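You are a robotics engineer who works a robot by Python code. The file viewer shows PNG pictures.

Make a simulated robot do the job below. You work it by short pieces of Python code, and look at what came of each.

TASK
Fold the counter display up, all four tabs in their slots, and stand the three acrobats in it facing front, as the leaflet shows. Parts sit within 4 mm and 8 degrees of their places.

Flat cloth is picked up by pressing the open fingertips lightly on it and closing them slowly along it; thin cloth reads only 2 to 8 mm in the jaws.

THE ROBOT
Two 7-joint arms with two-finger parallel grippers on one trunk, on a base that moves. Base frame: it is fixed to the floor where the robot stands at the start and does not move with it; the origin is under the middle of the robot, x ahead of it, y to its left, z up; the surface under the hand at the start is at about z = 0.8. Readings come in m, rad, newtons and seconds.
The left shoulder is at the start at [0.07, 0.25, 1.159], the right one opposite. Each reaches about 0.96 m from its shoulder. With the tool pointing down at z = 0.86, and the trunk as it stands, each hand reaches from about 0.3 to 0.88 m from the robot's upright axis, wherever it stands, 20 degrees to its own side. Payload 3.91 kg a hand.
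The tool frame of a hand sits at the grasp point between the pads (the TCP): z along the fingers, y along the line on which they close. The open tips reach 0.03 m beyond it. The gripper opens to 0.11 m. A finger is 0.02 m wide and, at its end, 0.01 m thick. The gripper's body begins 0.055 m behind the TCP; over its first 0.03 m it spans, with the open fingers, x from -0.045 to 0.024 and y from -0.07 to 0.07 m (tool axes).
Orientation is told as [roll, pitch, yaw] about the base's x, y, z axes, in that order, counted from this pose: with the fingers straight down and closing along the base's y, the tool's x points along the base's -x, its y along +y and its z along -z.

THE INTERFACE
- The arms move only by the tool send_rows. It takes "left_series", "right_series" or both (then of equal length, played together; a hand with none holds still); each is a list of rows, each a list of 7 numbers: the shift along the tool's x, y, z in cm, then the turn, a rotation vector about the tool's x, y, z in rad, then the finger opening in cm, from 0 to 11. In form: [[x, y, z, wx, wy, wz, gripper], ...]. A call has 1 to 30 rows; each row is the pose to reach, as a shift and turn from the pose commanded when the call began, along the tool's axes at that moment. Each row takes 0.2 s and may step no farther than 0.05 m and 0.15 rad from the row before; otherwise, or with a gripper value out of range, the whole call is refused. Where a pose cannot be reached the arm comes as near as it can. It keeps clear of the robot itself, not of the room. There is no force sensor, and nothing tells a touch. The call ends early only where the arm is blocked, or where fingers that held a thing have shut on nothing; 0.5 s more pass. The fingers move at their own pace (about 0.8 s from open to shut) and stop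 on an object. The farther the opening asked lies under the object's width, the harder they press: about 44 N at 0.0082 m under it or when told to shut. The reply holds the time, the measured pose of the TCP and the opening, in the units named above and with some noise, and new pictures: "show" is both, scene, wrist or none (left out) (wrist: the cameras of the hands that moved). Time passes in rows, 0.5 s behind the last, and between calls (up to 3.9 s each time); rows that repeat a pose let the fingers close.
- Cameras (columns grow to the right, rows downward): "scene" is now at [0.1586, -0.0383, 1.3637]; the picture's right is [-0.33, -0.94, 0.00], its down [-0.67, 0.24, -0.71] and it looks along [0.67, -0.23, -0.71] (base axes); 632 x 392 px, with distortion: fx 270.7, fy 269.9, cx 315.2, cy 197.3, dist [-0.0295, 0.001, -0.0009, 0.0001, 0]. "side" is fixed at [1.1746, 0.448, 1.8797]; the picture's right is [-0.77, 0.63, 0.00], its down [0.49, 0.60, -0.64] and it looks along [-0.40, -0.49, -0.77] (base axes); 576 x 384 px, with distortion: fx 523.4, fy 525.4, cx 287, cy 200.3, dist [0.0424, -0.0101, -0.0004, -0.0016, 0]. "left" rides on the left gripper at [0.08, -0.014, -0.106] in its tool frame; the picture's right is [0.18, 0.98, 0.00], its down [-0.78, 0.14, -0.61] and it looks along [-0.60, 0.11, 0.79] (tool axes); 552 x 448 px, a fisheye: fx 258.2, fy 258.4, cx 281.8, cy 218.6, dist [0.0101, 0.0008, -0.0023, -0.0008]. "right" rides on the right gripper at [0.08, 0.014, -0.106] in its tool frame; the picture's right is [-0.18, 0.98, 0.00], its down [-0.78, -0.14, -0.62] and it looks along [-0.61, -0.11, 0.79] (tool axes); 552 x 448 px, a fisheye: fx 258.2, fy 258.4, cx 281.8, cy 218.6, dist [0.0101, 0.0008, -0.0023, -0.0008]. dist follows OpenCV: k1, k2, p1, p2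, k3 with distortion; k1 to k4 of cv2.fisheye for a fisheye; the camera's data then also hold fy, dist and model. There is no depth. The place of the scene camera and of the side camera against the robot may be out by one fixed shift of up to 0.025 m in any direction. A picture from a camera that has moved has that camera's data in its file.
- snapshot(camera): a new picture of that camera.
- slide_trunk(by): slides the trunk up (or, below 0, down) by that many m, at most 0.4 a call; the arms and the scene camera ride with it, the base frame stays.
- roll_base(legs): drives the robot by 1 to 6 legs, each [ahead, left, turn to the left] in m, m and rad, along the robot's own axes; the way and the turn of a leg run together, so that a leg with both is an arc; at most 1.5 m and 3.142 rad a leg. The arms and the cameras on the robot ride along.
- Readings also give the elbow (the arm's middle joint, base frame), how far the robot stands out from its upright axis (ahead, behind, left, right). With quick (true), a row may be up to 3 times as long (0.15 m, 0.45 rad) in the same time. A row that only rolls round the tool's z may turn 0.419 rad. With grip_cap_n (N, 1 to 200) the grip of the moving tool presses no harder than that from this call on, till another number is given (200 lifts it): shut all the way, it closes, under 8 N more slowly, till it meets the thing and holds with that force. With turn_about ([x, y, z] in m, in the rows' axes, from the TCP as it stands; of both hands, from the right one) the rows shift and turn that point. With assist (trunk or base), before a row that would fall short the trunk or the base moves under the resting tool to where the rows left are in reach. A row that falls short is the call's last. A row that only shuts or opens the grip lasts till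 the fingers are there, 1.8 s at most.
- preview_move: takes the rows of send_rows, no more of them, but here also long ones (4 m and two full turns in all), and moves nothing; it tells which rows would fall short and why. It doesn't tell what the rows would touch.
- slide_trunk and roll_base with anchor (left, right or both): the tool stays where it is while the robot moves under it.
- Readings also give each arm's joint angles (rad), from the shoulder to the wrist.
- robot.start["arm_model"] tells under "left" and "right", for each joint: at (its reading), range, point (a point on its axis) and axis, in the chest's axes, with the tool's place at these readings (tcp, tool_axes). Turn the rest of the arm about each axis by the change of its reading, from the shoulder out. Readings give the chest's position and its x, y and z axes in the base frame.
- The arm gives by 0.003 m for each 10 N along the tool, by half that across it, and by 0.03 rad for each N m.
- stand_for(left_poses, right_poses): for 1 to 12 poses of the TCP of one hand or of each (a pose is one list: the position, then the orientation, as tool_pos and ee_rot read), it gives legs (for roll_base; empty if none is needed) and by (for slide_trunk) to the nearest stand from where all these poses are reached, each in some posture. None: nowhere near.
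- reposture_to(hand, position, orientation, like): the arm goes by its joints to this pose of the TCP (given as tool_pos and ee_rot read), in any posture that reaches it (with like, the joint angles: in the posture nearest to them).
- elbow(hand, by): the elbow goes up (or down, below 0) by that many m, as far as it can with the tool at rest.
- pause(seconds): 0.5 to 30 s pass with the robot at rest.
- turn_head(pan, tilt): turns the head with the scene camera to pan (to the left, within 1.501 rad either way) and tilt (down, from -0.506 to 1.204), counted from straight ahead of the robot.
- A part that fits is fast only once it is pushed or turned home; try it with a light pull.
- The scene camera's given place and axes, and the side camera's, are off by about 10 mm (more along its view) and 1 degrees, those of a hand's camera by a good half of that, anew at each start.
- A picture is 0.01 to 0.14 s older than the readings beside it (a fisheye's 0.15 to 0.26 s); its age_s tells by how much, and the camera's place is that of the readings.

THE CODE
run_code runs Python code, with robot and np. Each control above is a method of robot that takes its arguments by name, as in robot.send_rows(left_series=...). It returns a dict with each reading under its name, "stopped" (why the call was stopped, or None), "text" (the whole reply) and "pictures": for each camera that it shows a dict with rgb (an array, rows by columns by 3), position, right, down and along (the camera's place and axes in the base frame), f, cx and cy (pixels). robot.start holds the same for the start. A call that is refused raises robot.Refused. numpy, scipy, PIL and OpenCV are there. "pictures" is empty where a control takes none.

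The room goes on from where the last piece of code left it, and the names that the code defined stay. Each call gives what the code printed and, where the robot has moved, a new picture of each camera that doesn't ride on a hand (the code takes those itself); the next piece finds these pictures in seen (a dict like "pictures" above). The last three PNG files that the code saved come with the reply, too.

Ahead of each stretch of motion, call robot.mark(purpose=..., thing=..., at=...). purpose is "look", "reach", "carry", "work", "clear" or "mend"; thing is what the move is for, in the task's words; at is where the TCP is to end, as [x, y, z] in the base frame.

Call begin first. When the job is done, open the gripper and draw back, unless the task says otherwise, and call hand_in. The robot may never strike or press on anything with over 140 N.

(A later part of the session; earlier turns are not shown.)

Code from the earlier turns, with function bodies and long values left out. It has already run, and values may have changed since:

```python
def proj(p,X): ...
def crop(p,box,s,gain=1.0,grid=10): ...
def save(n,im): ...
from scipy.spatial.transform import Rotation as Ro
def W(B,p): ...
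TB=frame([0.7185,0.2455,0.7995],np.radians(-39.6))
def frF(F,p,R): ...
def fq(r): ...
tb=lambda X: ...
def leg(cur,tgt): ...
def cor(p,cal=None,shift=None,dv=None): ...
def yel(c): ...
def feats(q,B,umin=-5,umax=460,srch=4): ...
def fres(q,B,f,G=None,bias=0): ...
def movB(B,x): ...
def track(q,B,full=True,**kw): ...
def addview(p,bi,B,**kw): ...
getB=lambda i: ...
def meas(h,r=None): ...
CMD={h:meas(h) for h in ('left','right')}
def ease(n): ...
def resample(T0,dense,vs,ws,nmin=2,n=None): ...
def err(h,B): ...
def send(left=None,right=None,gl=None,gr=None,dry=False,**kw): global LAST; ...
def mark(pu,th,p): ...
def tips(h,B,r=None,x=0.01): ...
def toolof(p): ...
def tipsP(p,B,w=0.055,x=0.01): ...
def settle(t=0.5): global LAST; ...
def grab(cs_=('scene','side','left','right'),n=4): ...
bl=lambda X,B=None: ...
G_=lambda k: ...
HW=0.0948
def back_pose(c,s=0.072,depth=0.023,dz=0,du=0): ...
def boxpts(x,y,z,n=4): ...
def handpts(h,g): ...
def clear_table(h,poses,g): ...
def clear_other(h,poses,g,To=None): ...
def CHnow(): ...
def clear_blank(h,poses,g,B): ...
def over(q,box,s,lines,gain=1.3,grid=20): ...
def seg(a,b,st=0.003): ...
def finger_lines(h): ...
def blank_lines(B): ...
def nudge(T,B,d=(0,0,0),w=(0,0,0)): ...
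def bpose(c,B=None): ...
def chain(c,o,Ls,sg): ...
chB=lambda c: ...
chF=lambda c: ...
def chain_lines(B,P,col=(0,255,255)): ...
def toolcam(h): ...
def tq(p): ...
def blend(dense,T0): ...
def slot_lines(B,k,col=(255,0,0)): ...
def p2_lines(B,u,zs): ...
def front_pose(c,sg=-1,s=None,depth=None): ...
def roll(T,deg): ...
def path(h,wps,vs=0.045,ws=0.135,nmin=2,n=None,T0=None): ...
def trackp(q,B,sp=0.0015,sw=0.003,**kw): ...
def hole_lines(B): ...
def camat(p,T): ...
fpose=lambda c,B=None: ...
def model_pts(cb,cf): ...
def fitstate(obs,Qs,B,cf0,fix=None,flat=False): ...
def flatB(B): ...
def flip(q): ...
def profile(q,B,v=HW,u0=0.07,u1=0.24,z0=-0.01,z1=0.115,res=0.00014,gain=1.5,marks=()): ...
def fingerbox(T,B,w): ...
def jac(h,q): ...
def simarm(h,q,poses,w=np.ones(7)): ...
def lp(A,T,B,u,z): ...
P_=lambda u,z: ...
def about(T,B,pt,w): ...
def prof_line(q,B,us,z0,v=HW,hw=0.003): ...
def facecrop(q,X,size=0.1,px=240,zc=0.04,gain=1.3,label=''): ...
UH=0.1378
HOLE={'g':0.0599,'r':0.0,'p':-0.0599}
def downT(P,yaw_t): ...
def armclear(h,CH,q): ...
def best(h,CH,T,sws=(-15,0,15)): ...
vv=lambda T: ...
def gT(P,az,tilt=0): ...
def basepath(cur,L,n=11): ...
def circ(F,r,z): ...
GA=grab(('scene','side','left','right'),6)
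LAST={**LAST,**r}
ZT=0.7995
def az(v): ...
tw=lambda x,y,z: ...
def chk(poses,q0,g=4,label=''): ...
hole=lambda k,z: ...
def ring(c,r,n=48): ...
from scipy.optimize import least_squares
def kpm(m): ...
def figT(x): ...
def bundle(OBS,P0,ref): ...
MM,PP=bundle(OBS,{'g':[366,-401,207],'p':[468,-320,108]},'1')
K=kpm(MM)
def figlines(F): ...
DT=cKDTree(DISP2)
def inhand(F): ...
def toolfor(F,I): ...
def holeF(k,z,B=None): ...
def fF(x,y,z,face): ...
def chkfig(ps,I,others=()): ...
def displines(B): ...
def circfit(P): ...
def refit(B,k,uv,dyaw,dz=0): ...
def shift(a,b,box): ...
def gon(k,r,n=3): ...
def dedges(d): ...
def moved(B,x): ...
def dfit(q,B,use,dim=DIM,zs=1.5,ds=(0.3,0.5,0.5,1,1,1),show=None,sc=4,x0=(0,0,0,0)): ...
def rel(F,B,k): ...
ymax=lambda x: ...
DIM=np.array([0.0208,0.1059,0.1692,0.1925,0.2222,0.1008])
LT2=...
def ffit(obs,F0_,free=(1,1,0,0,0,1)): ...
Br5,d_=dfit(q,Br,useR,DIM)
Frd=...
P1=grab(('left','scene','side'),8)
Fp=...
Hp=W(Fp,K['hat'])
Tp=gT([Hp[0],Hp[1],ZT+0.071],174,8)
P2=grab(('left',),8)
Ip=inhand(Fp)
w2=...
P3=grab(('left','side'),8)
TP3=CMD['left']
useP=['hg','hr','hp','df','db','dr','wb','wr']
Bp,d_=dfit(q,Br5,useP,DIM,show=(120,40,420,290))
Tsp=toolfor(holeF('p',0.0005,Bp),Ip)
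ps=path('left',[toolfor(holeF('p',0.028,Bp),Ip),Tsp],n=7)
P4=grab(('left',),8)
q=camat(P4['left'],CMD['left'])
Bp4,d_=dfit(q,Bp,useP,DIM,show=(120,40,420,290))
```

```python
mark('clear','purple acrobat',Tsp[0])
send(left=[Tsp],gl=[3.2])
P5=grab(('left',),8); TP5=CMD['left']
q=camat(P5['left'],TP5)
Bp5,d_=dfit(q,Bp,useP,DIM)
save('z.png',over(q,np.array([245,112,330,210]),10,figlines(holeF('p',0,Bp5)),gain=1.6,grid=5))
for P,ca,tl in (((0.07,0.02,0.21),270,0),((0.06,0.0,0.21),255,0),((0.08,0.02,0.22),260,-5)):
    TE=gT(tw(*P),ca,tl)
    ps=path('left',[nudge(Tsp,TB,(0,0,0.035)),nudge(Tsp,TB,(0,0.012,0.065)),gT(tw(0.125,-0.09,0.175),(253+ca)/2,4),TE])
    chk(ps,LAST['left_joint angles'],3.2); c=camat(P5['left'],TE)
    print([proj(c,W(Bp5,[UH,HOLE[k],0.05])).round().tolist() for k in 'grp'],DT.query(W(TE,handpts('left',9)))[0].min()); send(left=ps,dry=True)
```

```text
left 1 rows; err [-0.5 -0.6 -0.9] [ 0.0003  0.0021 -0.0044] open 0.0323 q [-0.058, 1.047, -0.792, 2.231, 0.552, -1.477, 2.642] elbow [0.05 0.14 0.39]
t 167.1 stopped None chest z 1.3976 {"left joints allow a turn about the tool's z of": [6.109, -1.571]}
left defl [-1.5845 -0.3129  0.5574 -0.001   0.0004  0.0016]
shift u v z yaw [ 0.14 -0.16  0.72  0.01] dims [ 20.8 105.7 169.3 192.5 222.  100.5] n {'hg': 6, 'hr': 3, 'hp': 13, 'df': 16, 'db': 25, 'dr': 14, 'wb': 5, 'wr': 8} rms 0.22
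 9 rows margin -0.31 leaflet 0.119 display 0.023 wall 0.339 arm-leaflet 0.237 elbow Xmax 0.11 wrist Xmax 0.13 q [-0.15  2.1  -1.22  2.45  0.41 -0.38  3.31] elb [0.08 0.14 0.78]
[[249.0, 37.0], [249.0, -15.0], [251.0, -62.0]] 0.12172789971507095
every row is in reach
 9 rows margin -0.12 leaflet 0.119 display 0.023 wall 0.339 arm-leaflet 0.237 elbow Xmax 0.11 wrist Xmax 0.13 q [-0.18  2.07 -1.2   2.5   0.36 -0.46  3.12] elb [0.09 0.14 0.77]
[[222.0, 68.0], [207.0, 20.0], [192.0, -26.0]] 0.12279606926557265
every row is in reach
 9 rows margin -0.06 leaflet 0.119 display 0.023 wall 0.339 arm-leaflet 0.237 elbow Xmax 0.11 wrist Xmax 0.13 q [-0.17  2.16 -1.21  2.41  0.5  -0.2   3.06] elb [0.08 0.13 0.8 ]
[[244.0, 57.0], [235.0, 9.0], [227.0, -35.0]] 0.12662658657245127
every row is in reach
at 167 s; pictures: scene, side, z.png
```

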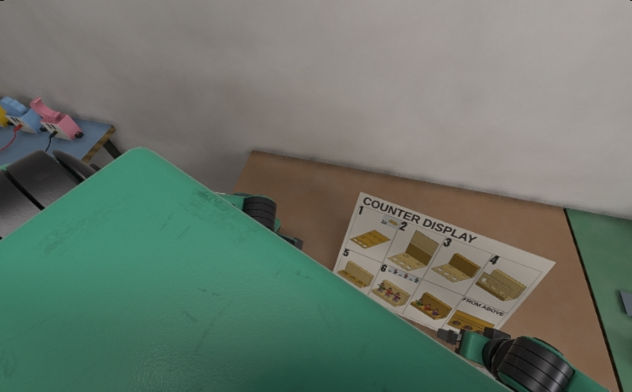

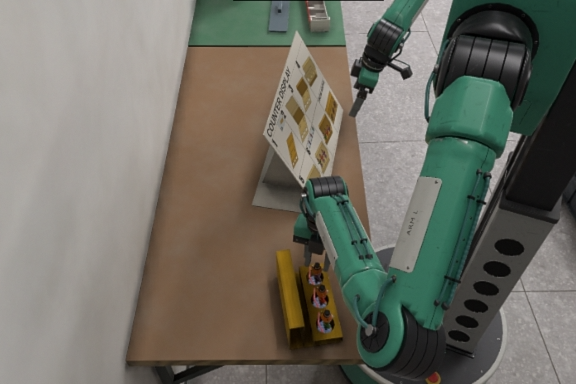

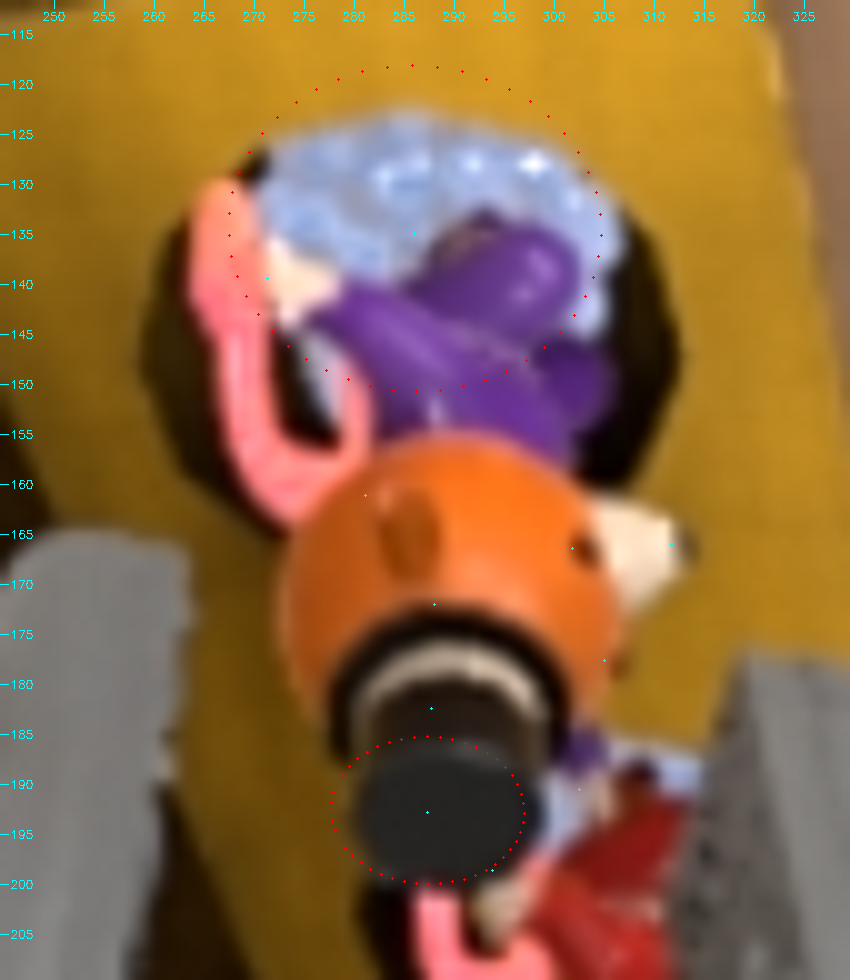

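```python
Fpd=ffit([(q,dict(hat=(289.4,193.2),nose=(313.1,166.3),leye=(303.1,166.6),reye=(306.4,178),lh=(272.5,139.5),brim=(289.4,182.6),head=(289.4,171.8)))],holeF('p',0,Bp5)); print(rel(Fpd,Bp5,'p'))
for P,ca,tl in (((0.20,-0.17,0.25),253,0),((0.19,-0.16,0.25),265,0),((0.18,-0.15,0.25),260,0),((0.21,-0.13,0.25),215,0),((0.22,-0.13,0.25),200,-5)):
    TE=gT(tw(*P),ca,tl)
    ps=path('left',[nudge(Tsp,TB,(0,0,0.035)),nudge(Tsp,TB,(0.008,0.003,0.065)),TE])
    chk(ps,LAST['left_joint angles'],3.2); c=camat(P5['left'],TE)
    print([proj(c,W(Bp5,[UH,HOLE[k],0.05])).round().tolist() for k in 'grp'],DT.query(W(TE,handpts('left',11)))[0].min())
print(proj(c,W(TE,[[0,0.055,0.03],[0,0.055,-0.03],[0,-0.055,0.03],[0,-0.055,-0.03]])).round())
```

```text
d [ 0.93 -0.49  0.05] sd [0.11 0.18 0.82] {'hat': [-0.4, -0.2], 'nose': [0.1, -0.1], 'leye': [0.2, 0.0], 'reye': [0.1, -0.2], 'lh': [0.3, 0.2], 'brim': [-0.2, 0.1], 'head': [0.1, 0.4]}
('fwd,left,up', array([ 0.9, -0.5,  0. ]), 'rot', array([0. , 0. , 0.1]))
 6 rows margin 0.08 leaflet 0.120 display 0.025 wall 0.278 arm-leaflet 0.238 elbow Xmax 0.09 wrist Xmax 0.20 q [ 0.07  1.39 -0.46  2.42  1.16 -1.46  2.58] elb [0.09 0.18 0.52]
[[343.0, 174.0], [336.0, 137.0], [327.0, 96.0]] 0.1471380711593146
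 6 rows margin 0.07 leaflet 0.120 display 0.025 wall 0.291 arm-leaflet 0.238 elbow Xmax 0.08 wrist Xmax 0.19 q [-0.02  1.46 -0.42  2.45  1.16 -1.38  2.8 ] elb [0.08 0.19 0.55]
[[322.0, 176.0], [323.0, 138.0], [323.0, 96.0]] 0.14685697298400022
 6 rows margin 0.04 leaflet 0.120 display 0.024 wall 0.300 arm-leaflet 0.238 elbow Xmax 0.08 wrist Xmax 0.18 q [-0.06  1.56 -0.44  2.47  1.16 -1.28  2.74] elb [0.08 0.19 0.58]
[[322.0, 167.0], [319.0, 128.0], [314.0, 85.0]] 0.14623184676637668
 9 rows margin 0.08 leaflet 0.119 display 0.023 wall 0.280 arm-leaflet 0.237 elbow Xmax 0.09 wrist Xmax 0.21 q [ 0.07  1.62 -0.56  2.39  1.23 -1.21  1.86] elb [0.08 0.19 0.61]
[[366.0, 104.0], [332.0, 74.0], [294.0, 45.0]] 0.1461914177216891
 12 rows margin 0.10 leaflet 0.118 display 0.023 wall 0.254 arm-leaflet 0.237 elbow Xmax 0.09 wrist Xmax 0.24 q [ 0.12  1.58 -0.56  2.31  1.36 -1.25  1.49] elb [0.08 0.19 0.59]
[[363.0, 89.0], [322.0, 70.0], [278.0, 52.0]] 0.1453164825146813
[[369. 200.]
 [397. 268.]
 [201. 172.]
 [167. 237.]]
at 167 s; pictures: none, as the robot has not moved
```

```python
TE=gT(tw(0.208,-0.165,0.25),255,0)
ps=path('left',[nudge(Tsp,TB,(0,0,0.035)),nudge(Tsp,TB,(0.008,0.003,0.065)),TE],n=8)
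zt=[tb(W(T,[0,0,.03]))[2] for T in ps]; gl=[3.2 if z<0.17 else 11 for z in zt]; print(np.round(zt,3),gl)
mark('clear','purple acrobat',TE[0])
send(left=ps,gl=gl)
settle()
E1=grab(('left','side','scene','right'),10)
q=camat(E1['left'],TE)
Be,d_=dfit(q,Bp5,['hg','hr','hp','df','dl','dr','wb','wr'],DIM)
save('l.png',crop(q,(200,30,420,240),5,1.3,20))
def kp_(F): return [(W(F,np.array([K[n] for n in ('hat','nose','rh','lh','lear','rear')])),(0,255,255))]
save('z.png',over(q,np.array([300,75,385,205]),9,sum([kp_(holeF(k,0,Be)) for k in 'grp'],[]),gain=1.4,grid=10))
save('s.png',np.hstack([crop(g['side'],(150,20,400,380),3,1.3,0) for g in (GA,E1)]))
```

```text
[0.085 0.108 0.136 0.167 0.196 0.222 0.24  0.25 ] [3.2, 3.2, 3.2, 3.2, 11, 11, 11, 11]
left 8 rows; err [-0.4 -0.2  1. ] [-0.002   0.003   0.0032] open 0.1097 q [0.059, 1.435, -0.459, 2.41, 1.178, -1.41, 2.599] elbow [0.09 0.18 0.54]
t 169.1 stopped None chest z 1.398 {"left joints allow a turn about the tool's z of": [5.585, -0.698]}
 settled left [-0.2 -0.4  0.8] [-0.0028  0.0012  0.0032] 0.1097
 settled right [ 0.2 -2.4  0.2] [0. 0. 0.] 0.11
left defl [ 0.4569 -0.3168  2.5288 -0.0019 -0.0015  0.0043]
right defl [-0.4848 -1.8644  0.4141  0.0018 -0.0022  0.0018]
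shift u v z yaw [ 1.54 -0.92  0.81 -0.26] dims [ 20.2 106.2 169.2 192.5 221.4 107. ] n {'hg': 3, 'hr': 8, 'hp': 7, 'df': 40, 'dl': 10, 'dr': 14, 'wb': 29, 'wr': 8} rms 0.14
at 170 s; pictures: scene, side, l.png, z.png, s.png
```

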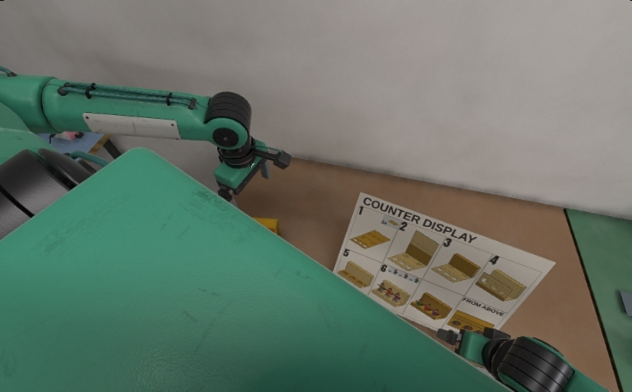

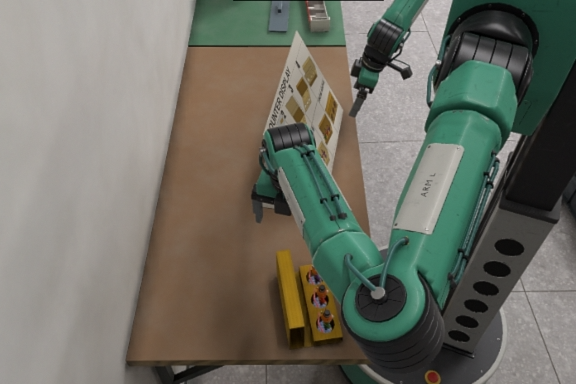

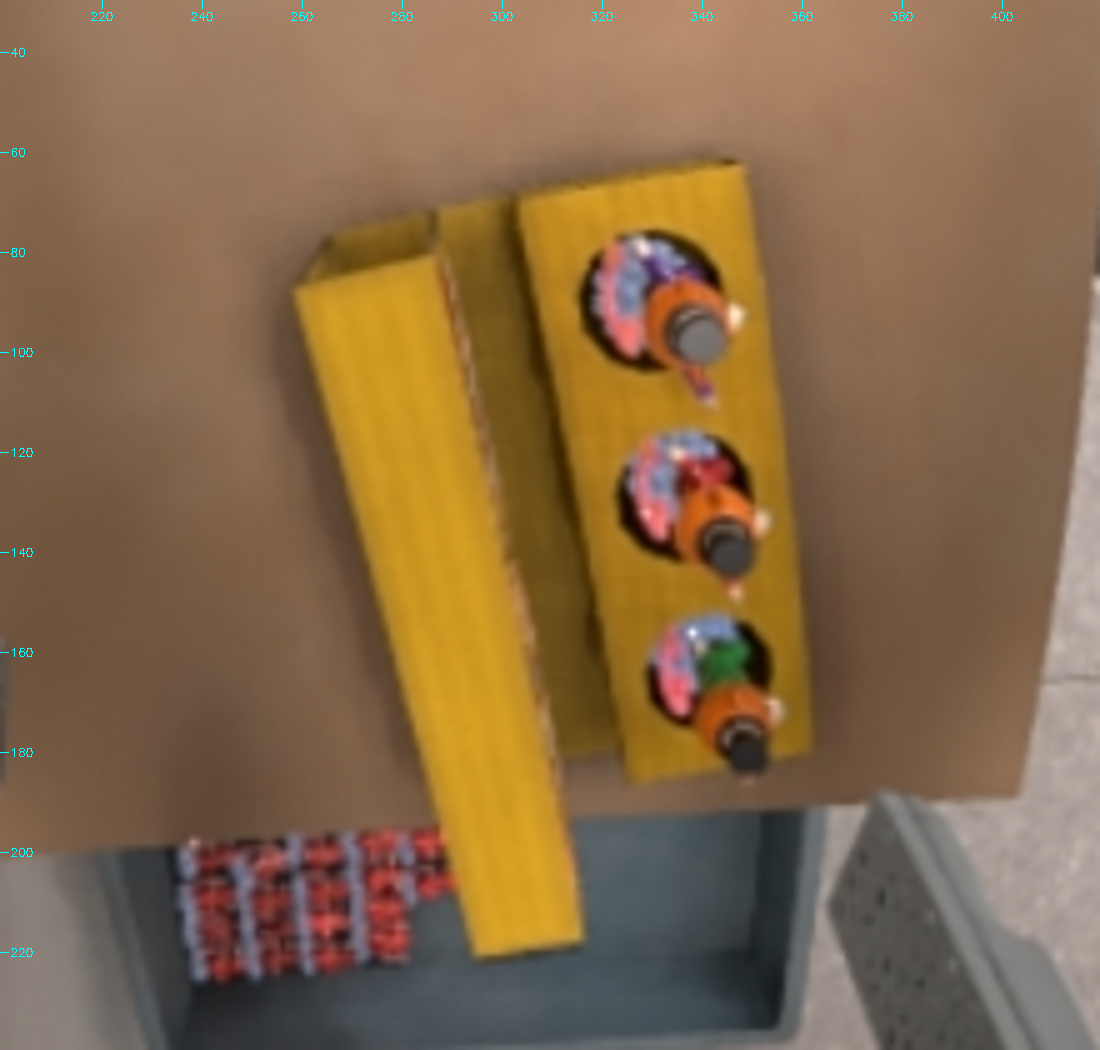

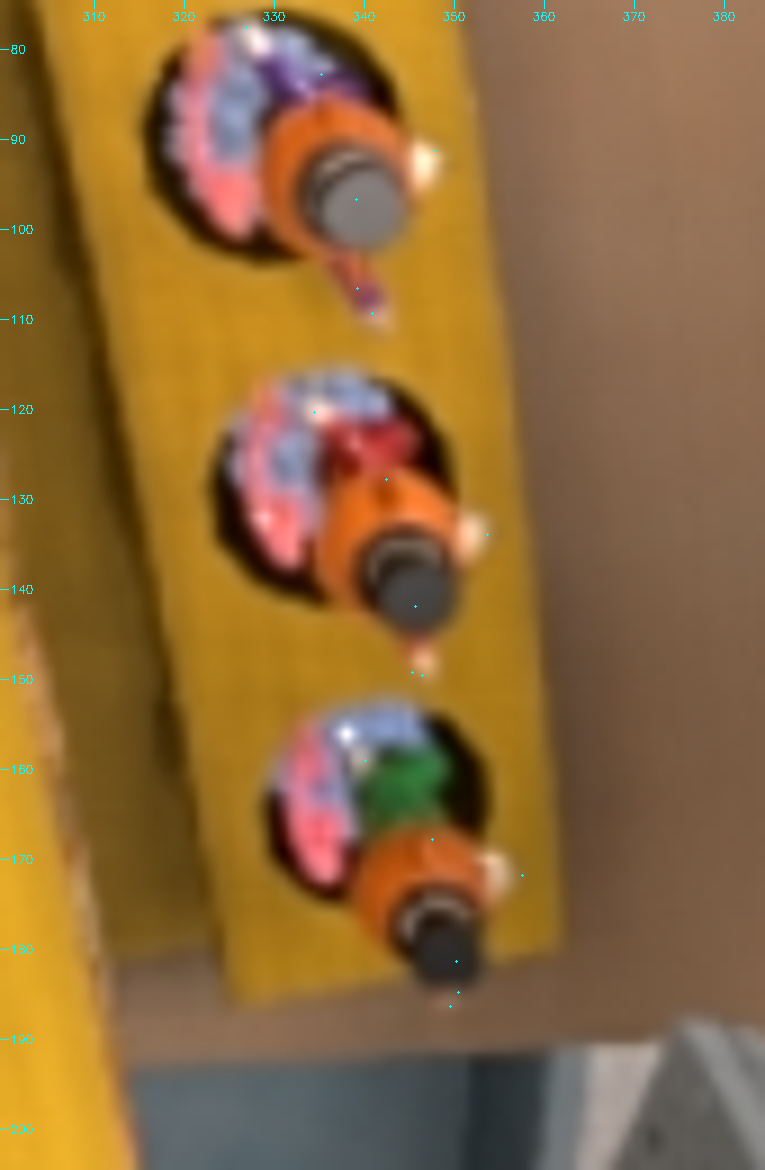

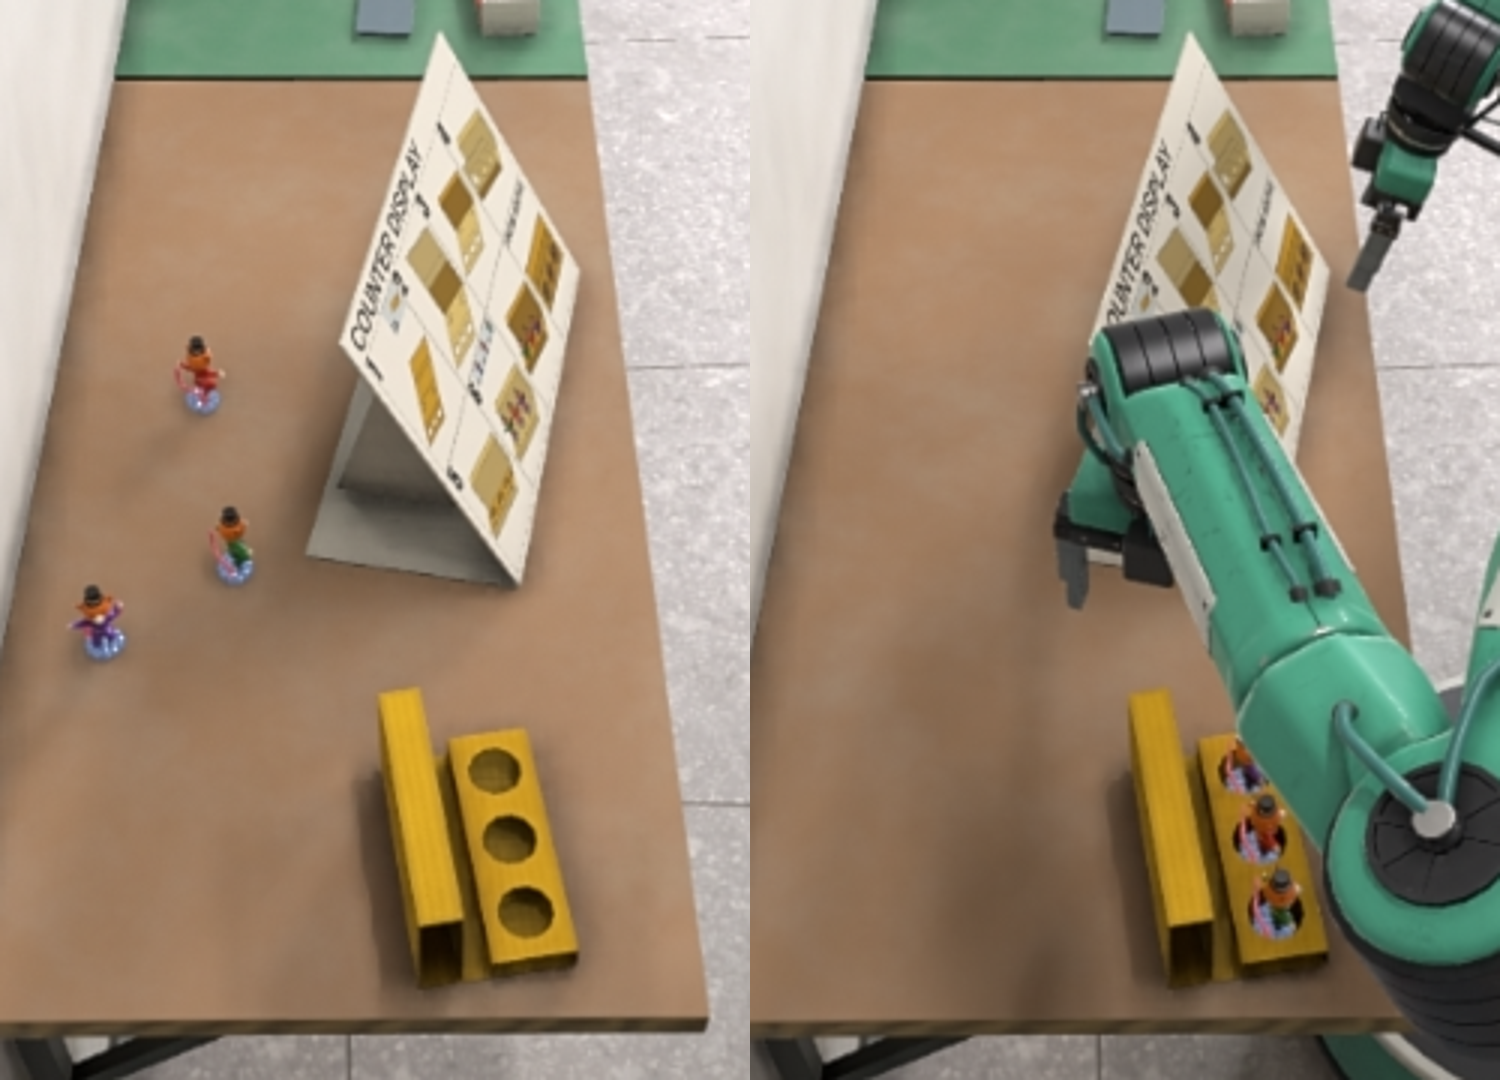

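```python
for box in ((272,244,296,262),(284,320,308,352),(308,335,346,350),(285,28,315,60)): print(box,shift(GA['side'],E1['side'],box))
pts={'wbr':(258.6,87.3),'wfr':(286.8,80.3),'wbl':(294.5,221.3),'wfl':(316.3,218),'dbr':(303,69.3),'dfr':(348.7,62.2),'dbl':(325.6,186),'dfl':(362.3,179.7),'fbr':(264.7,77.2)}
def mod(zt,du): return {'wbr':(.222+du,-HW,zt),'wfr':(.1915+du,-HW,zt),'wbl':(.222+du,HW,zt),'wfl':(.1915+du,HW,zt),'dbr':(.1693,-HW,.0235),'dfr':(.1058,-HW,.0235),'dbl':(.1693,HW,.0235),'dfl':(.1058,HW,.0235),'fbr':(.2215,-HW,0)}
def f(x):
    B=moved(Bp5,x); B=frF(B,np.zeros(3),Ro.from_rotvec([x[6]/1000,x[7]/1000,0]).as_matrix()); M=mod(x[4]/1000,x[5]/1000)
    return np.r_[np.concatenate([(proj(q,W(B,M[k]))-pts[k])/0.4 for k in pts]),x[6:]/6]
s=least_squares(f,[0,0,0,0,100.5,0,0,0]); print(s.x.round(2),np.sqrt(np.diag(np.linalg.inv(s.jac.T@s.jac))).round(2),(s.fun[:-2]*0.4).round(1))
x=s.x; Bf=frF(moved(Bp5,x),np.zeros(3),Ro.from_rotvec([x[6]/1000,x[7]/1000,0]).as_matrix())
for k,ob in {'p':dict(hat=(339.8,97.6),rh=(341.7,109.8),lh=(328,78.8)),'r':dict(hat=(345.6,140.8),rh=(346.7,148),lh=(335,120.3)),'g':dict(hat=(349,180.5),lh=(339.3,159))}.items():
    print(k,rel(ffit([(q,ob)],holeF(k,0,Bf)),Bf,k))
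```

```text
(272, 244, 296, 262) (array([1.34, 7.02]), 0.654)
(284, 320, 308, 352) (array([0.  , 0.07]), 0.998)
(308, 335, 346, 350) (array([ 0.4 , -0.05]), 0.968)
(285, 28, 315, 60) (array([-0.08, -0.08]), 0.997)
[  1.16   0.03  -0.87  -0.35 100.17   0.75  -1.05  -4.86] [0.3  0.41 1.43 0.11 1.17 0.61 3.8  5.63] [ 0.  -0.1 -0.4  0.3  0.6  0.2 -0.1 -0.3 -0.5  0.4 -0.1 -0.1 -0.5  0.5  0.1  0.   0.9 -1. ]
d [ 0.13 -0.44  0.69] sd [0.38 0.35 1.25] {'hat': [0.1, -0.1], 'rh': [0.0, 0.2], 'lh': [-0.5, -0.4]}
p ('fwd,left,up', array([ 0.1, -0.4,  0. ]), 'rot', array([ 0. , -0. ,  0.7]))
d [-0.35  2.15  1.16] sd [0.45 0.44 1.52] {'hat': [0.1, -0.1], 'rh': [0.0, 0.3], 'lh': [-0.9, -1.0]}
r ('fwd,left,up', array([-0.3,  2.2,  0. ]), 'rot', array([ 0. , -0. ,  1.2]))
d [-2.05  1.91 -0.58] sd [0.51 0.63 3.52] {'hat': [0.1, 0.1], 'lh': [-0.2, -0.8]}
g ('fwd,left,up', array([-2. ,  1.9, -0. ]), 'rot', array([-0. ,  0. , -0.6]))
at 170 s; pictures: none, as the robot has not moved
```

```python
save('s.png',np.hstack([crop(g['side'],(268,242,352,354),6,1.4,10) for g in (GA,P1,E1)]))
for box in ((314,308,338,336),(308,284,328,310)): print(shift(P1['side'],E1['side'],box))
```

```text
(array([0.05, 0.09]), 0.982)
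(array([0.02, 0.05]), 0.986)
at 170 s; pictures: s.png
```

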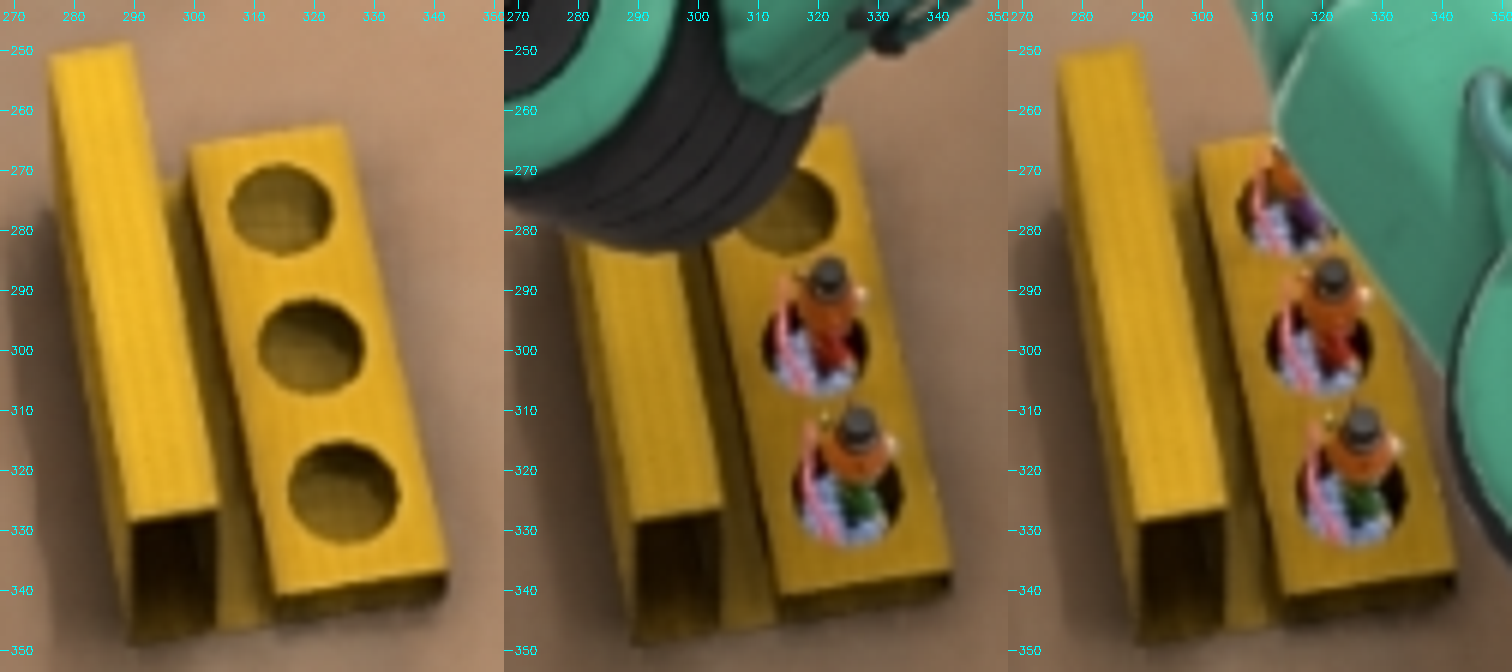

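Request:
hand_in()

```text
Handed in.
```

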